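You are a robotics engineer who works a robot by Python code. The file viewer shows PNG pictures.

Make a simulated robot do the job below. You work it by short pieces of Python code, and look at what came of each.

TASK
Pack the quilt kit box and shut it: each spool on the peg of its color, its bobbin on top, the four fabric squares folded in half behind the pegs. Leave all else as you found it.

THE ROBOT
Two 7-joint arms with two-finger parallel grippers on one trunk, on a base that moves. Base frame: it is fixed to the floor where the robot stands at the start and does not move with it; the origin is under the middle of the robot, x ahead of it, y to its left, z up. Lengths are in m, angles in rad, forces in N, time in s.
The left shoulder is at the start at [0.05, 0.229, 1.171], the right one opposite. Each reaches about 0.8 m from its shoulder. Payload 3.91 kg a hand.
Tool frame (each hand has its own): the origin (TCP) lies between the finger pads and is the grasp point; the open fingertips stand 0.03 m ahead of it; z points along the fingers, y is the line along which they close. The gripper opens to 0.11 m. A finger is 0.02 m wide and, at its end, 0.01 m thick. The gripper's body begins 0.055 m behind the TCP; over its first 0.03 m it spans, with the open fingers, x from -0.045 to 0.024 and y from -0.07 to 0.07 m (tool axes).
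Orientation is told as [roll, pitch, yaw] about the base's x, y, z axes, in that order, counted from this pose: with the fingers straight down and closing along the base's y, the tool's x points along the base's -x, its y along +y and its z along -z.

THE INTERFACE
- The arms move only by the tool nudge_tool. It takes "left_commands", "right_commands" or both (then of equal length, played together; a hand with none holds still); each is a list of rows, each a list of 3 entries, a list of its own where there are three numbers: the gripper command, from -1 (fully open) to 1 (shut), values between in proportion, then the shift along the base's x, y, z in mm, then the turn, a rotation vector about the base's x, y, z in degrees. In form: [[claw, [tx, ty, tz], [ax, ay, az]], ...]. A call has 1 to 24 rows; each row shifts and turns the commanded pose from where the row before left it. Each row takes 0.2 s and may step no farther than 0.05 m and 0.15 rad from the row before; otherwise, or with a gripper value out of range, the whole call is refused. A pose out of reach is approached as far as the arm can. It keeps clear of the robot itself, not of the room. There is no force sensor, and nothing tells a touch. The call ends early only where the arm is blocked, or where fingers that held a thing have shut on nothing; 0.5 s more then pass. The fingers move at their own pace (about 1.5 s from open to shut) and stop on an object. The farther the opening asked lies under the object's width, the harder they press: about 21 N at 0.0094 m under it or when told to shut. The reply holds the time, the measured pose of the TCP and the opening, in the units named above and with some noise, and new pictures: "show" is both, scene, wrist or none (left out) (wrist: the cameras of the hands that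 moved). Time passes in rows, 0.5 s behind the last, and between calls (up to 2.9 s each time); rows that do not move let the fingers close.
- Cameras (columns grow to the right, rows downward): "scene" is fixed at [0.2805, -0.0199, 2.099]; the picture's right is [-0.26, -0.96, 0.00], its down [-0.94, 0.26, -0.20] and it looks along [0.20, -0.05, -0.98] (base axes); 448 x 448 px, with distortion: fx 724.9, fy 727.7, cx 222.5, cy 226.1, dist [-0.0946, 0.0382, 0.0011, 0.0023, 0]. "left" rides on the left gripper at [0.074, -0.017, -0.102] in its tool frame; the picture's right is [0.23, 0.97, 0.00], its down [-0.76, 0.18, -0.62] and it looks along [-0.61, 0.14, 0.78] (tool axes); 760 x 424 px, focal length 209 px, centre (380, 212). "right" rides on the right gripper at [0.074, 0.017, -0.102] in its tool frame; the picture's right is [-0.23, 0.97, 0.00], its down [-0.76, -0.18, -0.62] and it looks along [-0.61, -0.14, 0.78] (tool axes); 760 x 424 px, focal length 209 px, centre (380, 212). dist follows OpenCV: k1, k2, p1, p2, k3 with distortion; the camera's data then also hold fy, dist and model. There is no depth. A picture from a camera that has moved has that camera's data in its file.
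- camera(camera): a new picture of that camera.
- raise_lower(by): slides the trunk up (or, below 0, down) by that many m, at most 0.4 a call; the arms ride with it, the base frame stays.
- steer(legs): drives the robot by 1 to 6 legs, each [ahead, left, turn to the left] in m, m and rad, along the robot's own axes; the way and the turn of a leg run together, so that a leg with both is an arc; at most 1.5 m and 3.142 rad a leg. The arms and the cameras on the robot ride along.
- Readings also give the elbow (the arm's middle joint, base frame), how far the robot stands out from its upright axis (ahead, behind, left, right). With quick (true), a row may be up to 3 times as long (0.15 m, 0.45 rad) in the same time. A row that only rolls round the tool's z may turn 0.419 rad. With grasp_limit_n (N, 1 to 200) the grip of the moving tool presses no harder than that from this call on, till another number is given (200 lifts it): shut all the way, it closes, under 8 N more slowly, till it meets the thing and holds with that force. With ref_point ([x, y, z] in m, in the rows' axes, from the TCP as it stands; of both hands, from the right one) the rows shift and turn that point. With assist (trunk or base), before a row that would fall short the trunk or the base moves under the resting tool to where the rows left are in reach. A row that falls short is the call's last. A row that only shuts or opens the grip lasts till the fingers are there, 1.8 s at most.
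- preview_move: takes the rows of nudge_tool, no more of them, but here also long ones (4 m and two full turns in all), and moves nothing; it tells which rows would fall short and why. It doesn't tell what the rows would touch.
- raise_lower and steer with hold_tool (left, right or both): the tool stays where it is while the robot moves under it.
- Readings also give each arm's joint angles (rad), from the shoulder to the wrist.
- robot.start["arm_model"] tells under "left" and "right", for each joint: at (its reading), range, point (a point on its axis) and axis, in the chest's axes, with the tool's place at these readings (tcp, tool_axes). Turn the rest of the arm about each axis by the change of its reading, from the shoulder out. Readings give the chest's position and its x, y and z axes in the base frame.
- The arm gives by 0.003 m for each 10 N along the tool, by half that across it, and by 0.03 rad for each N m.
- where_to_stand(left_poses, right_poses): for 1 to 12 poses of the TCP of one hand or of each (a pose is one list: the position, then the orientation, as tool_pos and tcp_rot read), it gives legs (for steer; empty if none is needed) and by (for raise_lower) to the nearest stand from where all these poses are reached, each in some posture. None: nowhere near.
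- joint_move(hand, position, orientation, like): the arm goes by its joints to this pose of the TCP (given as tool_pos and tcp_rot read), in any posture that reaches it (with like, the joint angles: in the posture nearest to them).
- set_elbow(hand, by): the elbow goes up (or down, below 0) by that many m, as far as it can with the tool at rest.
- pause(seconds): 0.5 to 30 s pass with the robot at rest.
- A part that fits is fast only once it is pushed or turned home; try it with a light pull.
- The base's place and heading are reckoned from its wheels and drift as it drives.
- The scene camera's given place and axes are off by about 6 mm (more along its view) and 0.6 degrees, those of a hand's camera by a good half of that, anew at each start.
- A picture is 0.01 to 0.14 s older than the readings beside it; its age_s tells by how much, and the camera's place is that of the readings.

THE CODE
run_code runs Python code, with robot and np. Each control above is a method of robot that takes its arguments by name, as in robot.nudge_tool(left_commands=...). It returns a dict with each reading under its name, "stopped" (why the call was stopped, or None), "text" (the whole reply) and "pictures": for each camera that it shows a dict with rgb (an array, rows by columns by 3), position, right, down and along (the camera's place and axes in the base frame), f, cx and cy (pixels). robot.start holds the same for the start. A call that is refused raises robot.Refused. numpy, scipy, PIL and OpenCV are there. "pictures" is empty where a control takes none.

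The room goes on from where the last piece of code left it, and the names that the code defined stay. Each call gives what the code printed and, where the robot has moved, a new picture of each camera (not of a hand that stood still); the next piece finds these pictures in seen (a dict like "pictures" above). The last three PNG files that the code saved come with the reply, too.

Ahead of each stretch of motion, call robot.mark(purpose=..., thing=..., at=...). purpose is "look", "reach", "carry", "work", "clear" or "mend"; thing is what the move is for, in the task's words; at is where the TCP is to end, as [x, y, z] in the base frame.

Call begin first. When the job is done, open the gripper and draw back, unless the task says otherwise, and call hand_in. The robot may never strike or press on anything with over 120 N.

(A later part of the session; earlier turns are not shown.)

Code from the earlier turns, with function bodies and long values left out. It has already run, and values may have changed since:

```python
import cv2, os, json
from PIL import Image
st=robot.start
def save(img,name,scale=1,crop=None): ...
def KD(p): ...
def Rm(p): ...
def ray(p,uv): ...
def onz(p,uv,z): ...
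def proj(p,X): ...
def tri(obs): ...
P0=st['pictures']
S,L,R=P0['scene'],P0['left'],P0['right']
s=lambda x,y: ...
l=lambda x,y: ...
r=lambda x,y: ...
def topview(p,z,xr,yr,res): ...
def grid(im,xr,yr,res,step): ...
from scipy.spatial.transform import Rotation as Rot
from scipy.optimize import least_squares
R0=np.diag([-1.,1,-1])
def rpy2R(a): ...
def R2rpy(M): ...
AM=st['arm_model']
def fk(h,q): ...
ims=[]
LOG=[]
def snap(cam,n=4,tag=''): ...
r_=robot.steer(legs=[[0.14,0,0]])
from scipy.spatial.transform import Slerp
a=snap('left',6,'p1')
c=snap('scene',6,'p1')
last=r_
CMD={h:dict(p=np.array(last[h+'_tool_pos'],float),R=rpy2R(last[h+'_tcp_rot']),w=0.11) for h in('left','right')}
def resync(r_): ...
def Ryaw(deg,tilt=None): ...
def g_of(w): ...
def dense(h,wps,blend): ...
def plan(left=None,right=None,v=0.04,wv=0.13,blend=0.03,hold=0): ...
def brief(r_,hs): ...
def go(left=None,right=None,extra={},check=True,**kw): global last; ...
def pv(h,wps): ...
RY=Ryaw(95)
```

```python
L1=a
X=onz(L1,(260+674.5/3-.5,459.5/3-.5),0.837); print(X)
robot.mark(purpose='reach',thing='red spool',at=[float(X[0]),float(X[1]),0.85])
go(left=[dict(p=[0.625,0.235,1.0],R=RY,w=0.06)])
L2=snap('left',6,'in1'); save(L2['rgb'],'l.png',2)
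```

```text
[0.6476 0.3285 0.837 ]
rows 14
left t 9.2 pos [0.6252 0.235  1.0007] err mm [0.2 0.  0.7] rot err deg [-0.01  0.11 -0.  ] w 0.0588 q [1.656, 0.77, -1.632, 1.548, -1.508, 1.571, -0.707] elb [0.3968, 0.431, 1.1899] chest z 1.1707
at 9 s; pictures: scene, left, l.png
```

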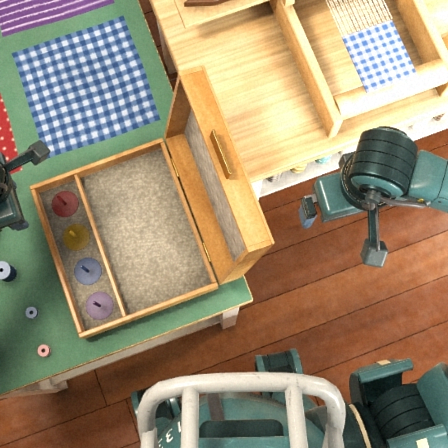

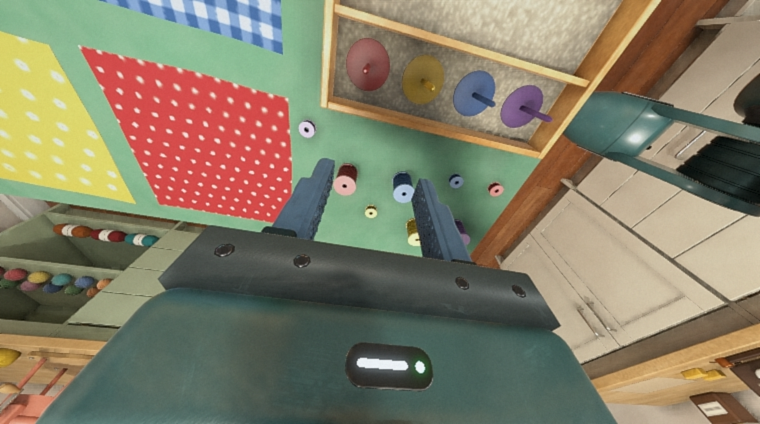

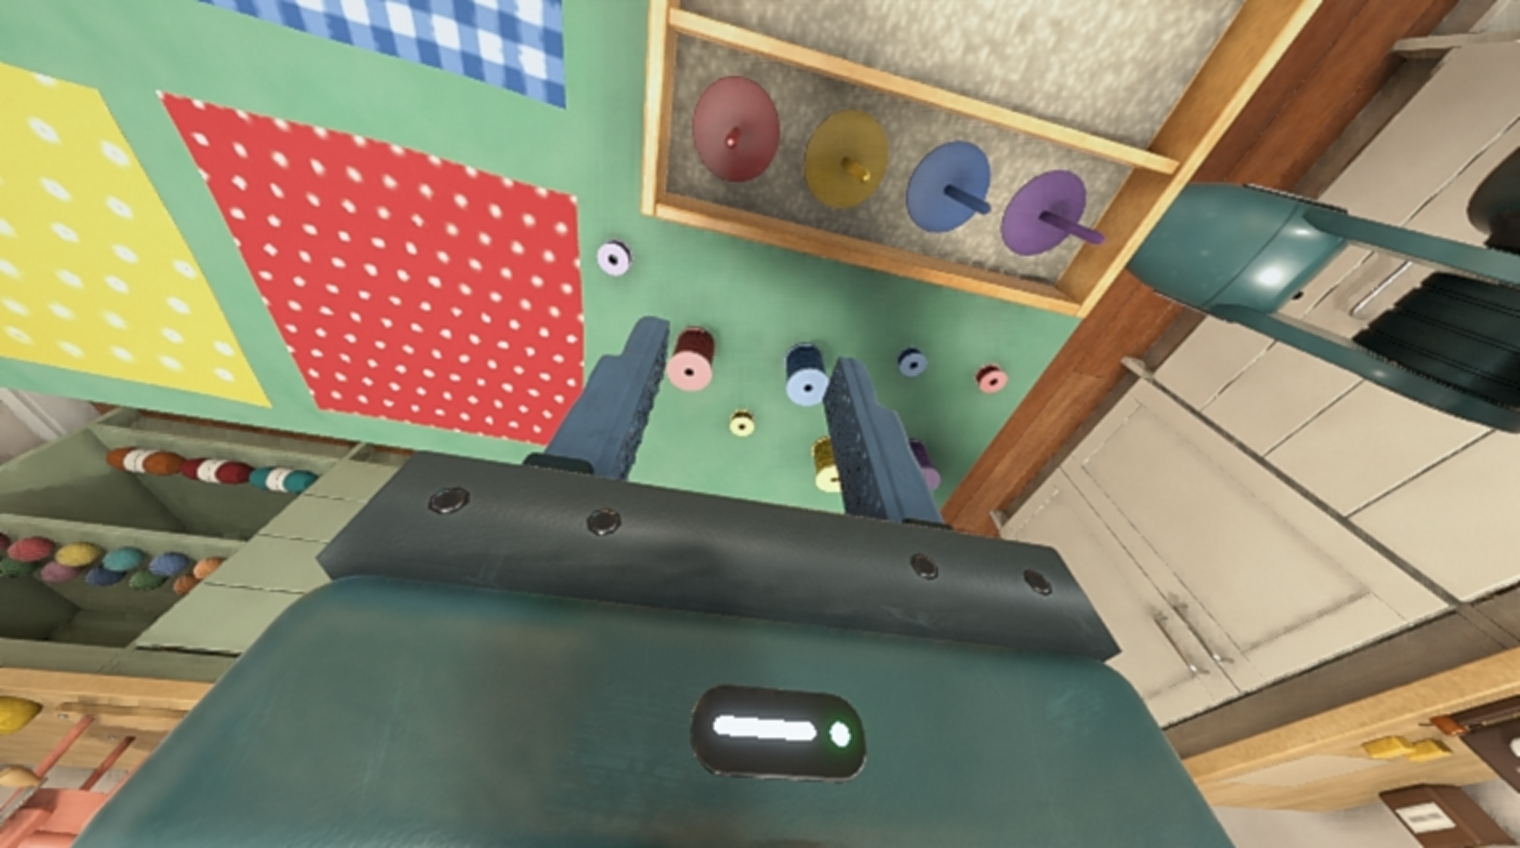

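```python
from scipy.ndimage import map_coordinates, gaussian_filter1d
MOUNT={}
for h in('left','right'):
    sg=1 if h=='left' else -1
    p=P0[h]; Rt=rpy2R(st[h+'_tcp_rot'])
    MOUNT[h]=(np.array([0.074,-0.0168*sg,-0.102]),None)
# nominal mount axes (mirror images of each other)
Ml=rpy2R(st['left_tcp_rot']).T@Rm(P0['left']); Mr=rpy2R(st['right_tcp_rot']).T@Rm(P0['right'])
Fm=np.diag([1,-1,1.]);Gm=np.diag([-1,1,1.])
Mn=Rot.from_matrix([Ml,Fm@Mr@Gm]).mean().as_matrix()
MOUNT['left']=(np.array([0.074,-0.017,-0.102]),Mn); MOUNT['right']=(np.array([0.074,0.017,-0.102]),Fm@Mn@Gm)
def toolpose(p):
    t,M=MOUNT[p['cam']]; Rt=Rm(p)@M.T; return np.array(p['position'])-Rt@t,Rt
print(toolpose(L2)[0],R2rpy(toolpose(L2)[1]),last['left_tool_pos'],last['left_tcp_rot'])
def samp(p,W):
    uv=proj(p,W.reshape(-1,3)); im=p['rgb'].astype(float)
    v=np.stack([map_coordinates(im[...,c],[uv[:,1],uv[:,0]],order=3,mode='nearest') for c in range(3)],-1)
    ok=(uv[:,0]>1)&(uv[:,1]>1)&(uv[:,0]<im.shape[1]-2)&(uv[:,1]<im.shape[0]-2)
    return v.reshape(W.shape),ok.reshape(W.shape[:-1])
def circ(p,X,r,sr=0.004,it=3,Rp=np.eye(3),angs=None,dark=False,tol=None):
    X=np.array(X,float); th=np.linspace(0,2*np.pi,72,endpoint=False) if angs is None else np.radians(angs)
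    pxm=np.linalg.norm(X-p['position'])/p['f']
    rng=np.random.default_rng(0); r0=r
    for k in range(it):
        rr=np.linspace(max(r-sr,0.0003),r+sr,41)
        dirs=np.stack([np.cos(th),np.sin(th),0*th],1)@Rp.T
        V,ok=samp(p,X+dirs[:,None,:]*rr[None,:,None])
        V=(V.clip(0,255)/255)**1.5
        G=gaussian_filter1d(V,1.0,axis=1,order=1,mode='nearest')
        G=G.sum(-1).clip(0) if dark else np.linalg.norm(G,axis=-1)
        j=G[:,1:-1].argmax(1)+1; i=np.arange(len(th))
        d=(G[i,j-1]-G[i,j+1])/(2*(G[i,j-1]-2*G[i,j]+G[i,j+1])-1e-12)
        re=rr[j]+d.clip(-1,1)*(rr[1]-rr[0]); good=ok.all(1)&(j>1)&(j<39)
        if good.sum()<12: return None
        E=np.stack([re*np.cos(th),re*np.sin(th)],1)[good]
        tl=tol or 0.4*pxm; best=None
        for _ in range(200):
            q=E[rng.choice(len(E),3,replace=False)]
            try: sol=np.linalg.solve(np.c_[2*q,np.ones(3)],(q**2).sum(1))
            except: continue
            rad=np.sqrt(max(sol[2]+sol[0]**2+sol[1]**2,0))
            if abs(rad-r0)>max(0.2*r0,0.0012): continue
            e=np.abs(np.linalg.norm(E-sol[:2],axis=1)-rad); sc=np.minimum(e,tl).sum()
            if best is None or sc<best[0]: best=(sc,e<tl)
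        if best is None: return None
        m=best[1]
        for _ in range(2):
            q=E[m]; sol=np.linalg.lstsq(np.c_[2*q,np.ones(len(q))],(q**2).sum(1),rcond=None)[0]
            r=np.sqrt(sol[2]+sol[0]**2+sol[1]**2); m=np.abs(np.linalg.norm(E-sol[:2],axis=1)-r)<tl
        Ew=X+np.c_[E[m],np.zeros(m.sum())]@Rp.T
        X=X+Rp@np.array([sol[0],sol[1],0]); sr=max(sr*0.5,1.5*pxm)
    return dict(X=X,r=r,n=m.sum()/len(th),uv=proj(p,X),E=proj(p,Ew))
OBJ={'d_purple':[.4584,.161,.808],'d_blue':[.5237,.1676,.808],'d_yellow':[.5882,.173,.808],'d_red':[.6535,.179,.808],
 's_purple':[.4253,.3811,.836],'s_yellow':[.5026,.403,.836],'s_blue':[.56,.3134,.837],'s_red':[.6476,.3285,.837],
 'b_red':[.4071,.2765,.807],'b_blue':[.478,.2835,.807],'b_yellow':[.5895,.3872,.807],'b_purple':[.7125,.2726,.808]}
OBJ={k:np.array(v) for k,v in OBJ.items()}
RAD={'d':0.0235,'s':0.015,'b':0.0105}
def tile(p,X,f=None,half=0.032,n=160):
    im=topview(p,X[2],(X[0]-half,X[0]+half),(X[1]-half,X[1]+half),2*half/n)[:n,:n].copy()
    if f is not None:
        k=n/(2*half); c=((X[1]+half-f['X'][1])*k,(X[0]+half-f['X'][0])*k)
        cv2.circle(im,(int(c[0]*16),int(c[1]*16)),int(f['r']*k*16),(255,255,0),1,cv2.LINE_AA,4)
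        cv2.drawMarker(im,(int(round(c[0])),int(round(c[1]))),(255,255,0),0,5,1)
    return im
L0=LOG[0]; rows=[];FE={}
for nm,p in(('L0',L0),('L1',L1),('L2',L2)):
    row=[]
    for k,X in OBJ.items():
        f=circ(p,X,RAD[k[0]],sr=0.006); FE[nm,k]=f
        row.append(tile(p,X,f,n=120))
        if f: print(nm,k,f['X'],round(f['r'],4),round(f['n'],2))
    rows.append(np.hstack(row))
Image.fromarray(np.vstack(rows)).save('a.png')
```

```text
[0.6252 0.2354 1.0007] [ 0.0025 -0.0005  1.6585] [0.6252, 0.235, 1.0007] [0.002, 0.0, 1.658]
L0 d_purple [0.4582 0.161  0.808 ] 0.0256 0.64
L0 d_blue [0.5242 0.1672 0.808 ] 0.0255 0.86
L0 d_yellow [0.5911 0.1736 0.808 ] 0.0245 0.88
L0 d_red [0.6562 0.1795 0.808 ] 0.0253 1.0
L0 s_purple [0.4256 0.3774 0.836 ] 0.0164 1.0
L0 s_yellow [0.5025 0.3987 0.836 ] 0.0167 1.0
L0 s_blue [0.5616 0.3133 0.837 ] 0.0164 1.0
L0 s_red [0.6444 0.3385 0.837 ] 0.0159 0.36
L0 b_red [0.407 0.278 0.807] 0.0106 1.0
L0 b_blue [0.4785 0.2842 0.807 ] 0.0105 1.0
L0 b_yellow [0.5922 0.3885 0.807 ] 0.0107 1.0
L0 b_purple [0.7164 0.274  0.808 ] 0.0104 0.96
L1 d_purple [0.4558 0.1624 0.808 ] 0.0257 0.28
L1 d_blue [0.5227 0.1689 0.808 ] 0.0255 0.88
L1 d_yellow [0.5887 0.1754 0.808 ] 0.0245 0.9
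L1 d_red [0.6544 0.1814 0.808 ] 0.0255 0.93
L1 s_purple [0.4223 0.3795 0.836 ] 0.0163 0.44
L1 s_yellow [0.4994 0.4007 0.836 ] 0.0165 1.0
L1 s_blue [0.5592 0.3152 0.837 ] 0.0164 1.0
L1 s_red [0.6474 0.3292 0.837 ] 0.0165 1.0
L1 b_blue [0.4763 0.286  0.807 ] 0.0105 1.0
L1 b_yellow [0.5897 0.3903 0.807 ] 0.0107 0.97
L1 b_purple [0.7148 0.2761 0.808 ] 0.0105 1.0
L2 d_purple [0.4563 0.1658 0.808 ] 0.0254 0.96
L2 d_blue [0.5231 0.1723 0.808 ] 0.0254 0.97
L2 d_yellow [0.5891 0.1788 0.808 ] 0.0248 0.79
L2 d_red [0.6561 0.1852 0.808 ] 0.0254 0.96
L2 s_purple [0.4232 0.3827 0.836 ] 0.0176 0.47
L2 s_yellow [0.499  0.4049 0.836 ] 0.0165 0.57
L2 s_blue [0.5592 0.3191 0.837 ] 0.0165 0.81
L2 s_red [0.6481 0.3332 0.837 ] 0.0166 0.85
L2 b_red [0.4041 0.2831 0.807 ] 0.0106 1.0
L2 b_blue [0.4764 0.2896 0.807 ] 0.0105 0.97
L2 b_yellow [0.5903 0.3943 0.807 ] 0.0108 1.0
L2 b_purple [0.7162 0.2802 0.808 ] 0.0105 0.99
at 9 s; pictures: a.png
```

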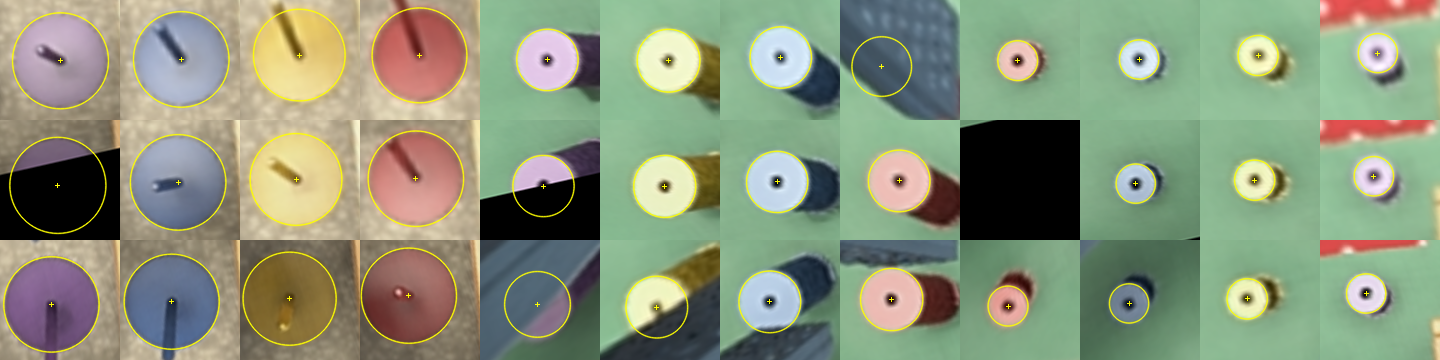

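```python
go(left=[dict(p=[0.648,0.333,0.92]),dict(p=[0.648,0.333,0.89])])
L3=snap('left',6,'over red spool'); save(L3['rgb'],'l.png',2)
```

```text
rows 5
left t 10.6 pos [0.6483 0.3325 0.8897] err mm [ 0.3 -0.5 -0.3] rot err deg [ 0.02 -0.23 -0.  ] w 0.0588 q [1.452, 0.855, -1.677, 1.328, -1.602, 1.36, -1.004] elb [0.3779, 0.4499, 1.1429] chest z 1.1707
at 11 s; pictures: scene, left, l.png
```

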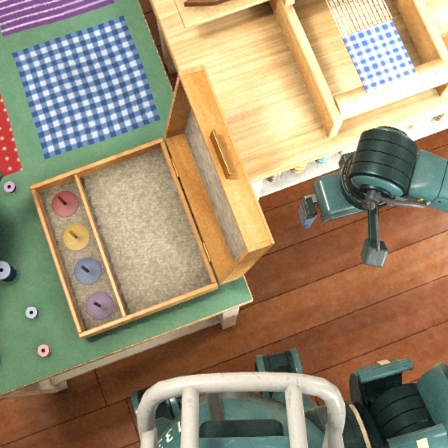

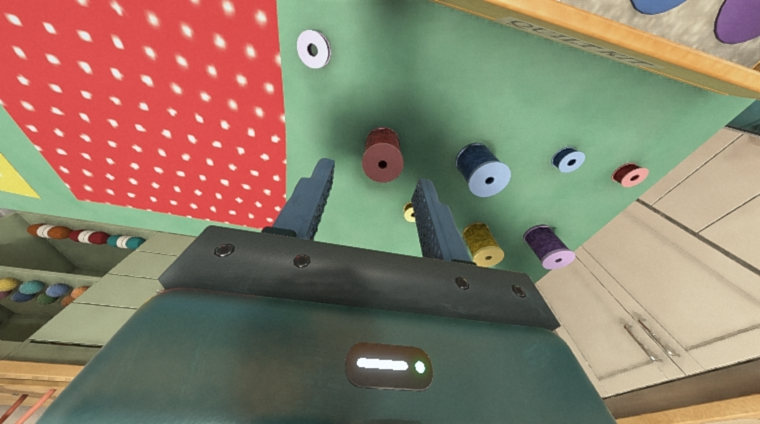

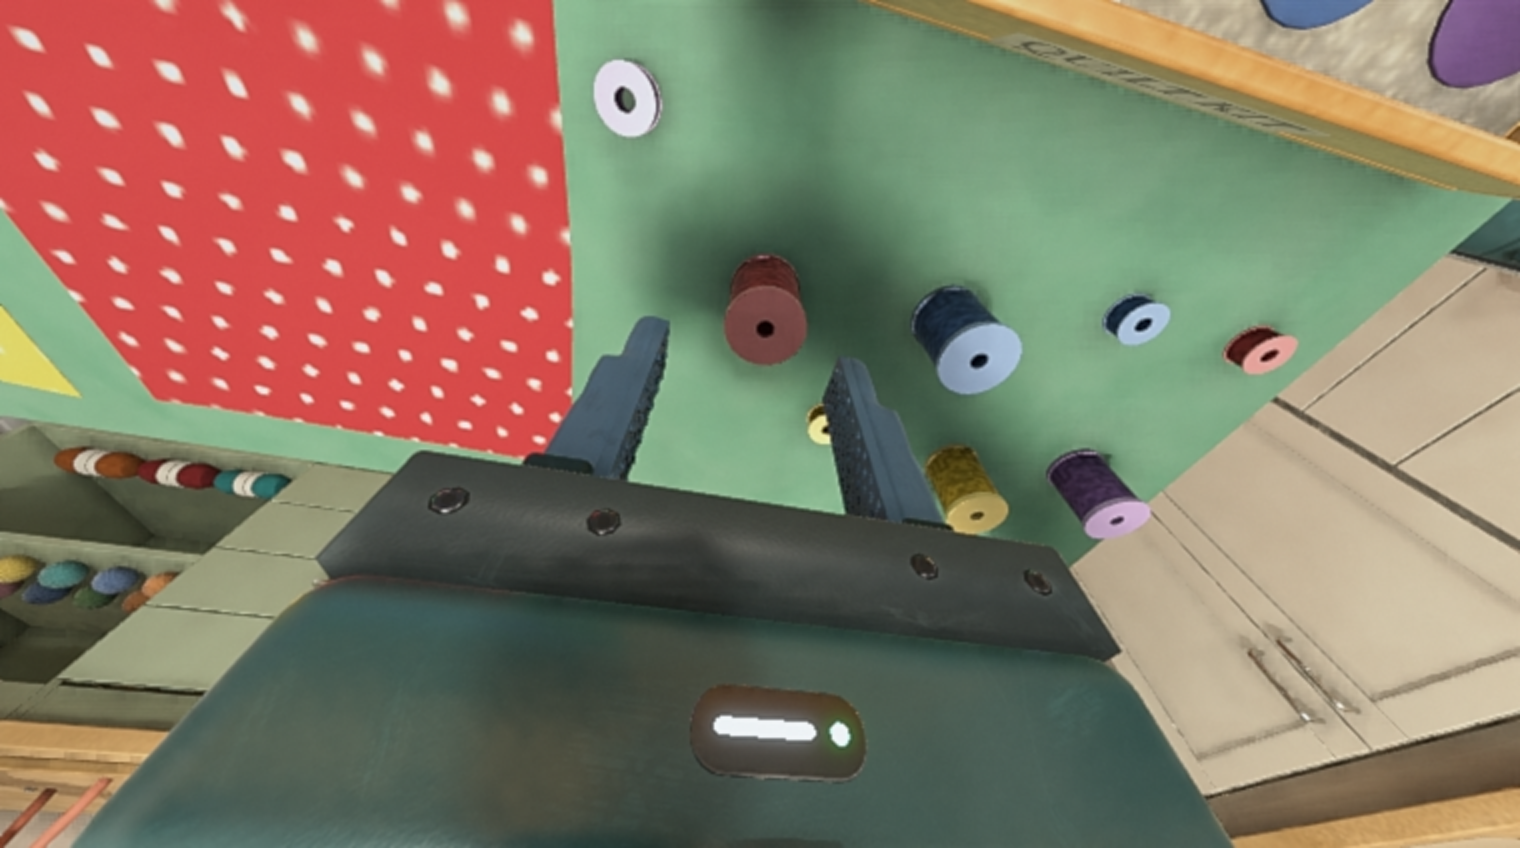

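```python
def zoom(p,c,half=20,k=12,gam=0.7,marks=None):
    x0,y0=int(c[0])-half,int(c[1])-half
    M=np.array([[k,0,-k*x0],[0,k,-k*y0]],float)
    im=cv2.warpAffine(p['rgb'],M,(2*half*k,2*half*k),flags=cv2.INTER_CUBIC)
    im=(255*(im/255.)**gam).astype(np.uint8)
    stp=5 if half<=25 else (10 if half<=60 else 20)
    for x in range(x0,x0+2*half):
        if x%stp==0: cv2.line(im,((x-x0)*k,0),((x-x0)*k,8),(255,255,0),1); cv2.putText(im,str(x),((x-x0)*k-12,20),0,.35,(255,255,0),1)
    for y in range(y0,y0+2*half):
        if y%stp==0: cv2.line(im,(0,(y-y0)*k),(8,(y-y0)*k),(255,255,0),1); cv2.putText(im,str(y),(10,(y-y0)*k+4),0,.35,(255,255,0),1)
    if marks is not None:
        for m in np.atleast_2d(marks): cv2.drawMarker(im,(int(round((m[0]-x0)*k)),int(round((m[1]-y0)*k))),(255,0,0),0,7,1)
    return im
Image.fromarray(np.vstack([np.hstack([zoom(L3,(328,172),25),zoom(L3,(422,192),25)]),np.hstack([zoom(L1,(288,165),25),zoom(L1,(455,198),25)])])).save('a.png')
```

```text
at 11 s; pictures: a.png
```

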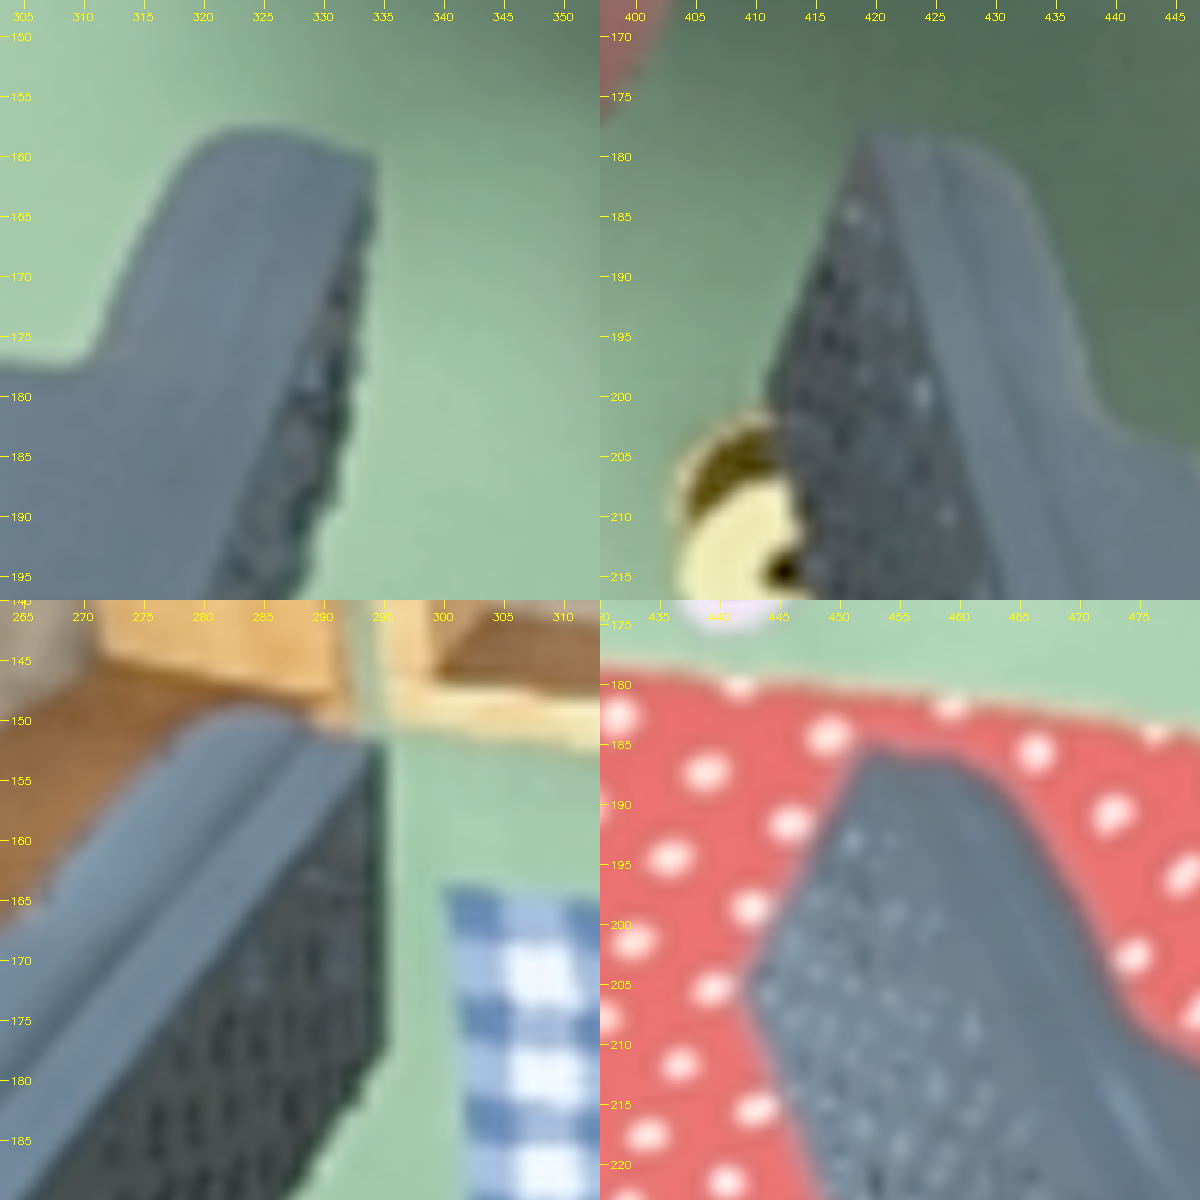

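```python
FING={'left':[((.01,-.0294,.03),(334.4,160.0)),((-.01,-.0294,.03),(332.0,184.5)),((.01,.0294,.03),(418.8,177.6)),((-.01,.0294,.03),(410.6,200.)),
 ((.01,-.055,.03),(295.2,152.0)),((-.01,-.055,.03),(295.3,177.6)),((.01,.055,.03),(451.5,184.7)),((-.01,.055,.03),(441.8,205.5))]}
RAD={'d':0.0254,'s':0.0165,'b':0.0105}
PICS={'L0':L0,'L1':L1,'L2':L2,'L3':L3}
def feats(nm,p,keys=None,minn=0.6,show=True,pc=None,sr=0.005):
    row=[];q=pc or p
    for k,X in OBJ.items():
        if keys is not None and k not in keys: continue
        uv=proj(q,X)
        if not(5<uv[0]<755 and 5<uv[1]<290) or ((X-q['position'])@q['along'])<0: FE.pop((nm,k),None); continue
        f=circ(q,X,RAD[k[0]],sr=sr); row.append(tile(q,X,f,n=120))
        if f and f['n']>=minn: FE[nm,k]=f
        else: FE.pop((nm,k),None)
        if f and show: print(nm,k,f['X'],'d',np.round((f['X']-X)*1000,1),round(f['r'],4),round(f['n'],2))
    return np.hstack(row+[np.zeros((120,120,3),np.uint8)]*(12-len(row)))
Image.fromarray(np.vstack([feats(n,p,show=(n=='L3')) for n,p in PICS.items()])).save('a.png')
CAL={'left':np.zeros(6),'right':np.zeros(6)}
def campose(p,cal=None,dp=np.zeros(6)):
    h=p['cam']; cal=CAL[h] if cal is None else cal
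    tp,Rt=toolpose(p); t,M=MOUNT[h]
    tp=tp+dp[:3]; Rt=Rot.from_rotvec(dp[3:]).as_matrix()@Rt
    return tp+Rt@(t+cal[:3]), Rt@Rot.from_rotvec(cal[3:]).as_matrix()@M
def fixed(p,dp=np.zeros(6),cal=None):
    o,M=campose(p,cal,dp); q=dict(p); q.update(position=o,right=M[:,0],down=M[:,1],along=M[:,2]); q['raw']=p; return q
PP=np.array([379.5,211.5])
def edge_res(o,M,E,X,r,f=209.3,pp=(380,212)):
    d=np.c_[(E-np.array(pp))/f,np.ones(len(E))]@M.T
    Q=o+d*((X[2]-o[2])/d[:,2])[:,None]
    return (np.linalg.norm(Q[:,:2]-X[:2],axis=1)-r)*f/np.linalg.norm(X-o)
def BA(names,h='left',sig={},pp=(380,212),verbose=True):
    keys=sorted({k for (n,k),f in FE.items() if n in names and f}); cls=sorted({k[0] for k in keys})
    x0=np.r_[CAL[h],np.zeros(6*len(names)),np.concatenate([OBJ[k][:2] for k in keys]),[np.mean([OBJ[k][2] for k in keys if k[0]==c]) for c in cls],[RAD[c] for c in cls],[0,0]]
    def un(x):
        i=6+6*len(names); j=i+2*len(keys)
        zs=dict(zip(cls,x[j:j+len(cls)]));rs=dict(zip(cls,x[j+len(cls):j+2*len(cls)]))
        return x[:6],x[6:i].reshape(-1,6),{k:np.r_[x[i+2*m:i+2*m+2],zs[k[0]]] for m,k in enumerate(keys)},rs,x[-2:]
    def res(x):
        cal,dps,O,rs,dpp=un(x); out=[cal[:3]/0.003,cal[3:]/0.006,dpp/0.5]; ppx=np.array(pp)+dpp
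        for n,dp in zip(names,dps):
            st_,sr_=sig.get(n,(0.0012,0.003)); out+=[dp[:3]/st_,dp[3:]/sr_]
            o,M=campose(PICS[n],cal,dp)
            for k in keys:
                f=FE.get((n,k))
                if f: out.append(edge_res(o,M,f['E'],O[k],rs[k[0]],pp=ppx)/0.15/np.sqrt(len(f['E'])/2))
        t,M=MOUNT[h]; M=Rot.from_rotvec(cal[3:]).as_matrix()@M
        for X,uv in FING.get(h,[]):
            c=(np.array(X)-t-cal[:3])@M; out.append((c[:2]/c[2]*209.3+ppx-uv)/0.7)
        return np.concatenate(out)
    sol=least_squares(res,x0,x_scale=np.r_[np.full(len(x0)-2,1e-3),1,1]); cal,dps,O,rs,dpp=un(sol.x)
    sd=np.sqrt(np.diag(np.linalg.inv(sol.jac.T@sol.jac)))
    if verbose:
        print('cost',sol.cost,'cal mm',cal[:3]*1000,'deg',np.degrees(cal[3:]),'sd',sd[:3]*1000,np.degrees(sd[3:6]),'pp',dpp,sd[-2:])
        for n,dp in zip(names,dps): print(n,np.round(dp[:3]*1000,2),np.round(np.degrees(dp[3:]),2))
        for k in keys: print(k,O[k])
        print(rs); print('finger res',np.round(res(sol.x)[-2*len(FING.get(h,[])):]*.7,1))
    return cal,dict(zip(names,dps)),O,rs
cal,DP,O,rs=BA(list(PICS),sig={'L0':(0.004,0.005)})
```

```text
L3 s_purple [0.4234 0.3782 0.836 ] d [-1.9 -2.9  0. ] 0.0131 0.51
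L3 s_yellow [0.4964 0.4023 0.836 ] d [-6.2 -0.7  0. ] 0.0184 0.53
L3 s_blue [0.5567 0.3169 0.837 ] d [-3.3  3.5  0. ] 0.0166 0.99
L3 s_red [0.6471 0.3307 0.837 ] d [-0.5  2.2  0. ] 0.0169 0.69
L3 b_red [0.3994 0.2798 0.807 ] d [-7.7  3.3  0. ] 0.0109 0.99
L3 b_blue [0.473  0.2867 0.807 ] d [-5.   3.2  0. ] 0.0107 0.97
L3 b_yellow [0.5882 0.3922 0.807 ] d [-1.3  5.   0. ] 0.0114 0.6
L3 b_purple [0.7161 0.278  0.808 ] d [3.6 5.4 0. ] 0.0105 1.0
cost 68.71714060435966 cal mm [0.8187 3.9604 1.4398] deg [0.2106 0.031  0.1446] sd [0.4852 0.5237 0.5494] [0.1348 0.174  0.1911] pp [-0.0575 -0.2262] [0.4059 0.3815]
L0 [-0.91  1.78 -0.21] [ 0.01 -0.11  0.15]
L1 [-0.07  0.24 -0.06] [-0.04 -0.04  0.08]
L2 [-0.12 -0.62 -0.09] [-0.05  0.05  0.01]
L3 [0.28 0.21 0.17] [-0.03 -0.13 -0.11]
b_blue [0.4767 0.2857 0.8109]
b_purple [0.7123 0.2764 0.8109]
b_red [0.4061 0.2795 0.8109]
b_yellow [0.5886 0.3883 0.8109]
d_blue [0.5222 0.1705 0.8119]
d_purple [0.4568 0.1644 0.8119]
d_red [0.6526 0.1828 0.8119]
d_yellow [0.5875 0.1768 0.8119]
s_blue [0.5583 0.3141 0.8413]
s_purple [0.4244 0.376  0.8413]
s_red [0.6452 0.3274 0.8413]
s_yellow [0.4999 0.397  0.8413]
{'b': np.float64(0.010340401305257397), 'd': np.float64(0.024822594155916092), 's': np.float64(0.016149055242502562)}
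finger res [ 0.4 -0.3  0.2  0.5 -0.2 -0.2 -0.8  0.1 -0.1 -0.7  0.4  0.3  0.8 -0.1
 -0.7  0.7]
at 11 s; pictures: a.png
```

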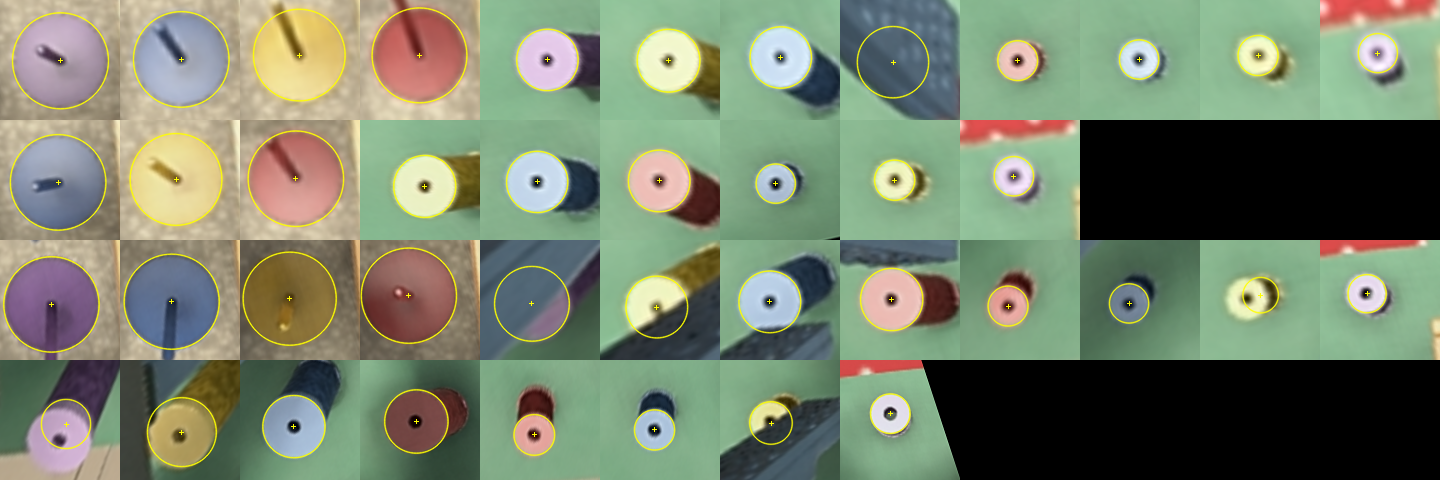

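```python
CAL['left']=cal; OBJ.update(O); RAD.update(rs)
Image.fromarray(np.vstack([feats(n,p,show=False,pc=fixed(p,DP[n]),sr=0.003,minn=0.7) for n,p in PICS.items()])).save('a.png')
FE.pop(('L3','b_yellow'),None)
cal,DP,O,rs=BA(list(PICS),sig={'L0':(0.004,0.005)})
CAL['left']=cal; OBJ.update(O); RAD.update(rs)
F2=fixed(L2,DP['L2']);F3=fixed(L3,DP['L3'])
for k in('s_red','s_blue','b_purple','b_blue'):
    f=circ(F3,OBJ[k],0.0035,sr=0.002,dark=True); print(k,'hole',f['X']-OBJ[k],f['r'],f['n'])
def pegmarks(q,k): return proj(q,[OBJ[k]+[0,0,z] for z in(0,.05,.055,.06,.065)])
Image.fromarray(np.vstack([np.hstack([zoom(F2,proj(F2,OBJ[k]+[0,0,.03]),25,marks=pegmarks(F2,k)) for k in('d_blue','d_purple')]),
  np.hstack([zoom(F3,proj(F3,OBJ[k]+[0,0,-.01]),30,10,marks=proj(F3,[OBJ[k]+[0,-RAD[k[0]],z] for z in(0,-.011,-.04)])) for k in('s_red','b_blue')])])).save('b.png')
```

```text
cost 65.39653750257112 cal mm [0.9334 3.8405 1.5231] deg [ 0.1711 -0.0037  0.1255] sd [0.4341 0.4874 0.5387] [0.1255 0.1465 0.1903] pp [-0.0383 -0.2924] [0.3641 0.3693]
L0 [-0.76  1.99  0.34] [-0.08 -0.03  0.16]
L1 [-0.15  0.24 -0.14] [-0.05 -0.01  0.08]
L2 [-0.07 -0.67 -0.12] [-0.06  0.07 -0.01]
L3 [0.29 0.26 0.23] [ 0.03 -0.1  -0.1 ]
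b_blue [0.4766 0.2858 0.8111]
b_purple [0.7122 0.2766 0.8111]
b_red [0.406  0.2795 0.8111]
b_yellow [0.5886 0.3884 0.8111]
d_blue [0.5222 0.1705 0.8123]
d_purple [0.4569 0.1644 0.8123]
d_red [0.6525 0.1829 0.8123]
d_yellow [0.5874 0.1768 0.8123]
s_blue [0.5582 0.3142 0.8414]
s_purple [0.4242 0.3762 0.8414]
s_red [0.6452 0.3275 0.8414]
s_yellow [0.4997 0.3971 0.8414]
{'b': np.float64(0.010374538873405408), 'd': np.float64(0.024770119805642532), 's': np.float64(0.01613083624987588)}
finger res [ 0.4 -0.3  0.2  0.5 -0.2 -0.2 -0.8  0.  -0.1 -0.6  0.4  0.3  0.8 -0.1
 -0.7  0.6]
s_red hole [-0.0001  0.0003  0.    ] 0.003548800635971666 1.0
s_blue hole [ 0.0001 -0.0001  0.    ] 0.0034702575780972008 1.0
b_purple hole [ 0.     -0.0001  0.    ] 0.003563123708482021 1.0
b_blue hole [ 0.0001 -0.0001  0.    ] 0.0034532233008302987 1.0
at 11 s; pictures: a.png, b.png
```

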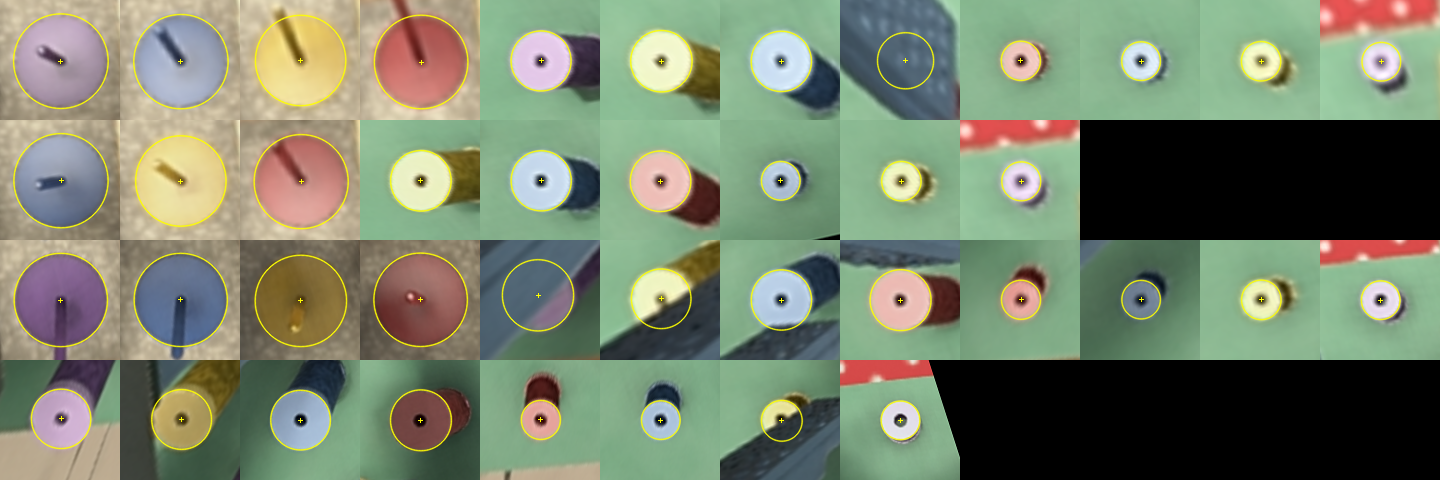

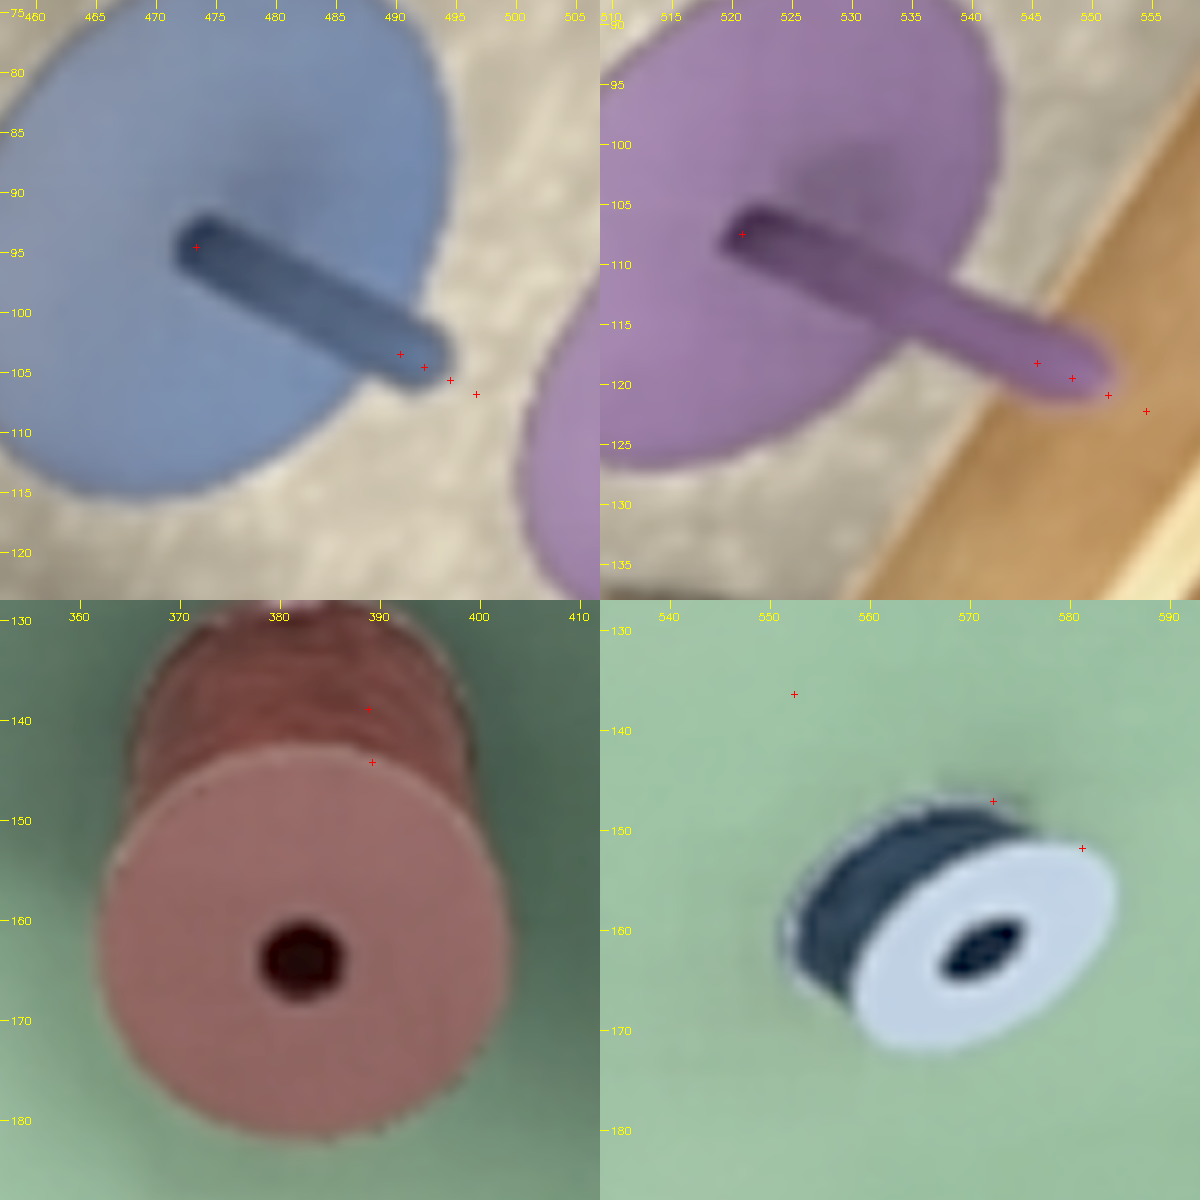

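```python
F0=fixed(L0,DP['L0']);F1=fixed(L1,DP['L1'])
uax=OBJ['d_red']-OBJ['d_purple']; ang=np.degrees(np.arctan2(uax[1],uax[0])); uax/=np.linalg.norm(uax); vax=np.array([-uax[1],uax[0],0]); print(ang)
BO=(OBJ['d_red']+OBJ['d_purple'])/2; BO[2]=0
def B(u,v,z): return BO+u*uax+v*vax+np.array([0,0,z])
def toB(X): X=np.array(X)-BO; return np.array([X@uax,X@vax,X[2]])
def boxview(p,z,ur,vr,res,step=0.02):
    us=np.arange(ur[1],ur[0],-res); vs=np.arange(vr[1],vr[0],-res)
    U,V=np.meshgrid(us,vs,indexing='ij'); W=BO+U[...,None]*uax+V[...,None]*vax+np.array([0,0,z])
    c=(W.reshape(-1,3)-p['position'])@Rm(p); K,D=KD(p)
    x=c[:,0]/c[:,2];y=c[:,1]/c[:,2]; r2=x*x+y*y; k1,k2,p1,p2,k3=D; rad=1+k1*r2+k2*r2**2+k3*r2**3
    u=K[0,0]*(x*rad+2*p1*x*y+p2*(r2+2*x*x))+K[0,2]; v=K[1,1]*(y*rad+p1*(r2+2*y*y)+2*p2*x*y)+K[1,2]; u[c[:,2]<0.01]=-10
    im=cv2.remap(p['rgb'],u.reshape(U.shape).astype(np.float32),v.reshape(U.shape).astype(np.float32),cv2.INTER_CUBIC)
    return grid(im,ur,vr,res,step) if step else im
Image.fromarray(np.hstack([boxview(p,0.848,(-0.16,0.17),(-0.24,0.06),0.0005) for p in(F0,F1,F2)])).save('a.png')
```

```text
5.3825599290688775
at 11 s; pictures: a.png
```

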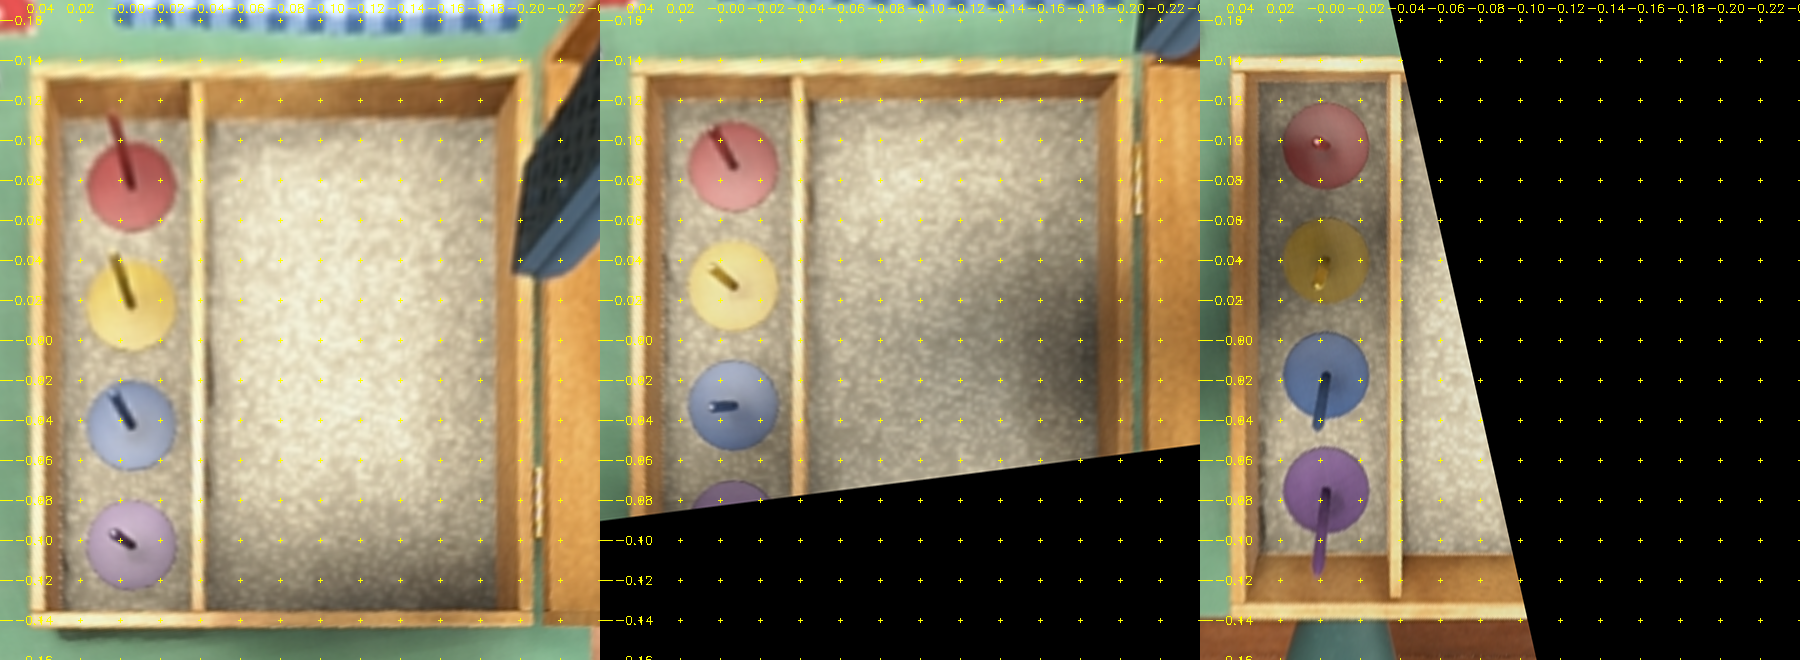

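```python
RY=Ryaw(95.4)
def grip(h,w=0.0,lim=None,other=None):
    global last
    kw={h+'_commands':[[g_of(w),[0,0,0],[0,0,0]]]}
    if other: kw[other+'_commands']=[[g_of(w),[0,0,0],[0,0,0]]]; CMD[other]['w']=w
    if lim: kw['grasp_limit_n']=lim
    last=robot.nudge_tool(**kw); CMD[h]['w']=w; brief(last,[h]+([other] if other else [])); return last
def mark(purpose,thing,at): robot.mark(purpose=purpose,thing=thing,at=[float(round(x,4)) for x in at])
X=OBJ['s_red']-DP['L3'][:3]
tg=X+[0,0,0.010]
mark('reach','red spool',tg)
go(left=[dict(p=X+[0,0,0.034],R=RY,w=0.05),dict(p=tg,w=0.048)],v=0.02,blend=0.005)
G0=snap('left',3,'around red spool')
grip('left',0.0,8)
G1=snap('left',6,'holding red spool')
Image.fromarray(np.hstack([zoom(G0,(375,185),75,5),zoom(G1,(375,185),75,5)])).save('a.png')
```

```text
rows 4
left t 12.0 pos [0.6455 0.3271 0.8512] err mm [ 0.6 -0.2  0. ] rot err deg [0.   0.   0.11] w 0.0468 q [1.382, 0.827, -1.691, 1.299, -1.627, 1.286, -0.986] elb [0.382, 0.4441, 1.126] chest z 1.1707
left t 13.4 pos [0.6455 0.3271 0.8513] err mm [ 0.6 -0.2  0.1] rot err deg [0.   0.   0.11] w 0.0302 q [1.382, 0.827, -1.691, 1.299, -1.627, 1.286, -0.986] elb [0.382, 0.4441, 1.126] chest z 1.1707
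at 13 s; pictures: scene, left, a.png
```

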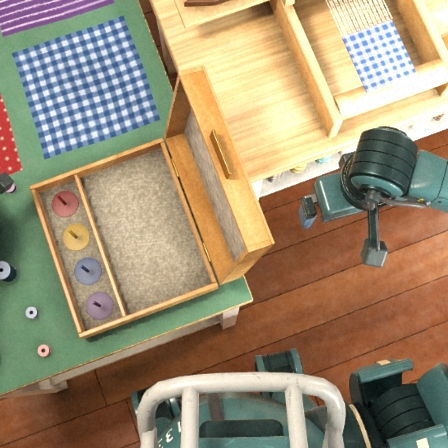

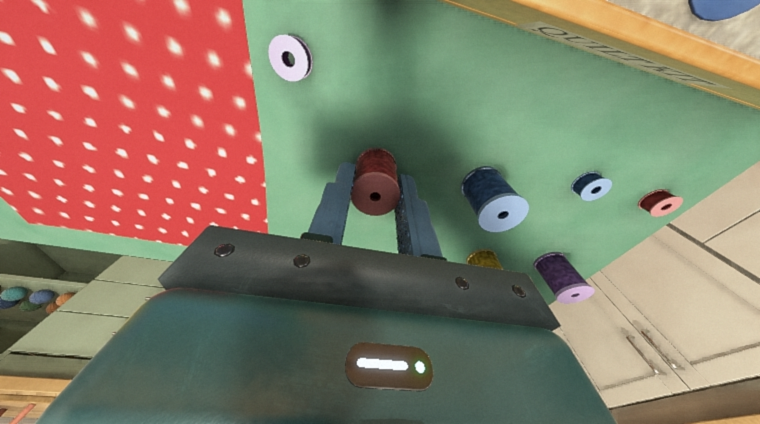

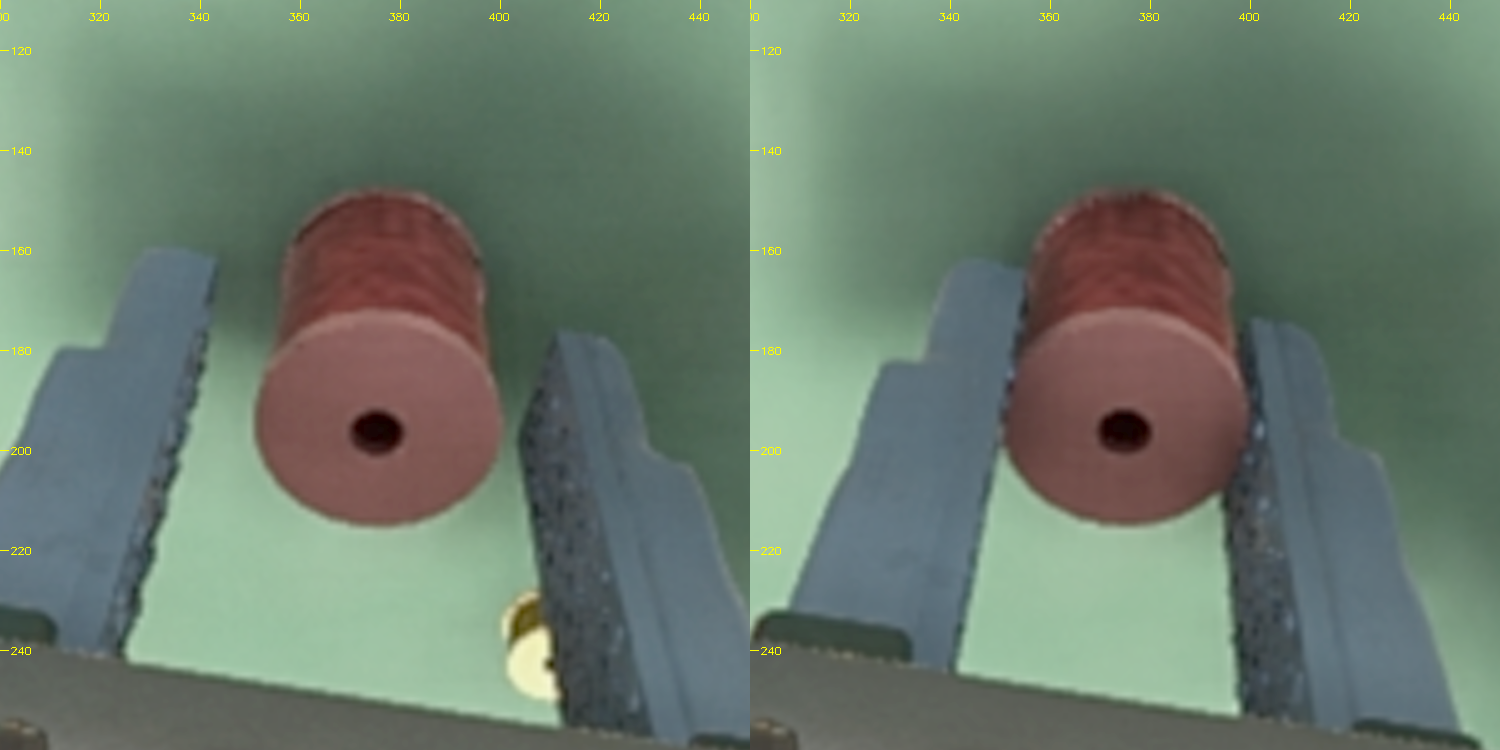

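```python
def locate(nm,p,keys,st_=0.0012,sr_=0.0025,minn=0.6):
    PICS[nm]=p; dp=np.zeros(6)
    for it in range(2):
        im=feats(nm,p,keys=keys,show=False,pc=fixed(p,dp),sr=0.004 if it==0 else 0.002,minn=minn)
        ks=[k for k in keys if FE.get((nm,k))]
        def res(d):
            o,M=campose(p,None,d)
            return np.concatenate([d[:3]/st_,d[3:]/sr_]+[edge_res(o,M,FE[nm,k]['E'],OBJ[k],RAD[k[0]],pp=PPX)/0.15/np.sqrt(len(FE[nm,k]['E'])/2) for k in ks])
        sol=least_squares(res,dp,x_scale=1e-3,loss='soft_l1'); dp=sol.x
    DP[nm]=dp; print(nm,ks,'dp',np.round(dp[:3]*1000,2),np.round(np.degrees(dp[3:]),2),'cost',round(sol.cost,1))
    q=fixed(p,dp); q['im']=im; tp,Rt=toolpose(p); q['T']=tp+dp[:3]; q['TR']=Rot.from_rotvec(dp[3:]).as_matrix()@Rt
    return q
PPX=(379.96,211.71)
_fixed=fixed
def fixed(p,dp=np.zeros(6),cal=None):
    q=_fixed(p,dp,cal)
    if p['cam']=='left': q['cx'],q['cy']=PPX
    return q
q=locate('G1',G1,['b_red','b_blue','b_purple','s_blue','s_purple'])
f=circ(q,OBJ['s_red'],0.0035,sr=0.002,dark=True); print(f['X'],f['r'],f['uv'])
INH=q['TR'].T@(f['X']-q['T']); AXH=q['TR'].T@np.array([0,0,-1.]); print('in hand',INH,AXH)
off=RY@INH
hov=OBJ['d_red']*[1,1,0]+[0,0,0.880+0.0414]-off
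mark('carry','red spool',hov-[0,0,0.067])
p0=CMD['left']['p']
go(left=[dict(p=[p0[0],p0[1],hov[2]+0.005]),dict(p=hov)],v=0.035,blend=0.05)
H=snap('left',6,'red spool over peg')
q=locate('H_red',H,['d_red','d_yellow','d_blue','d_purple','b_purple','b_red','b_blue','s_blue'])
top=q['T']+q['TR']@INH; f2=circ(q,top,0.0035,sr=0.002,dark=True); print('hole uv',f2['uv'],'top',f2['X'])
bot=f2['X']+q['TR']@AXH*0.0414; print('bottom',bot,'peg',OBJ['d_red'],'miss mm',(bot-OBJ['d_red'])[:2]*1000)
Image.fromarray(q['im']).save('a.png'); Image.fromarray(zoom(q,(385,160),70,7,marks=pegmarks(q,'d_red'))).save('b.png')
```

```text
G1 ['b_red', 'b_blue', 'b_purple', 's_blue'] dp [0.23 0.55 0.43] [ 0.11 -0.13 -0.09] cost 7.4
[0.6454 0.3279 0.8414] 0.0035877840586698464 [374.7985 196.3329]
in hand [0.0004 0.0003 0.0104] [0.002  0.0029 1.    ]
rows 8
left t 15.4 pos [0.653  0.1824 0.9329] err mm [ 0.2 -0.9  1.1] rot err deg [ 0.24 -0.09  0.11] w 0.0302 q [1.539, 0.579, -1.669, 1.382, -1.578, 1.456, -0.67] elb [0.4321, 0.3829, 1.1579] chest z 1.1678
H_red ['d_red', 'd_yellow', 'd_blue', 'd_purple', 'b_purple', 'b_red', 'b_blue'] dp [-0.72  0.05  0.05] [-0.03 -0.05 -0.07] cost 19.1
hole uv [374.8331 196.3242] top [0.6522 0.1827 0.9223]
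bottom [0.6522 0.1828 0.8809] peg [0.6525 0.1829 0.8123] miss mm [-0.2946 -0.0863]
at 15 s; pictures: scene, left, a.png, b.png
```

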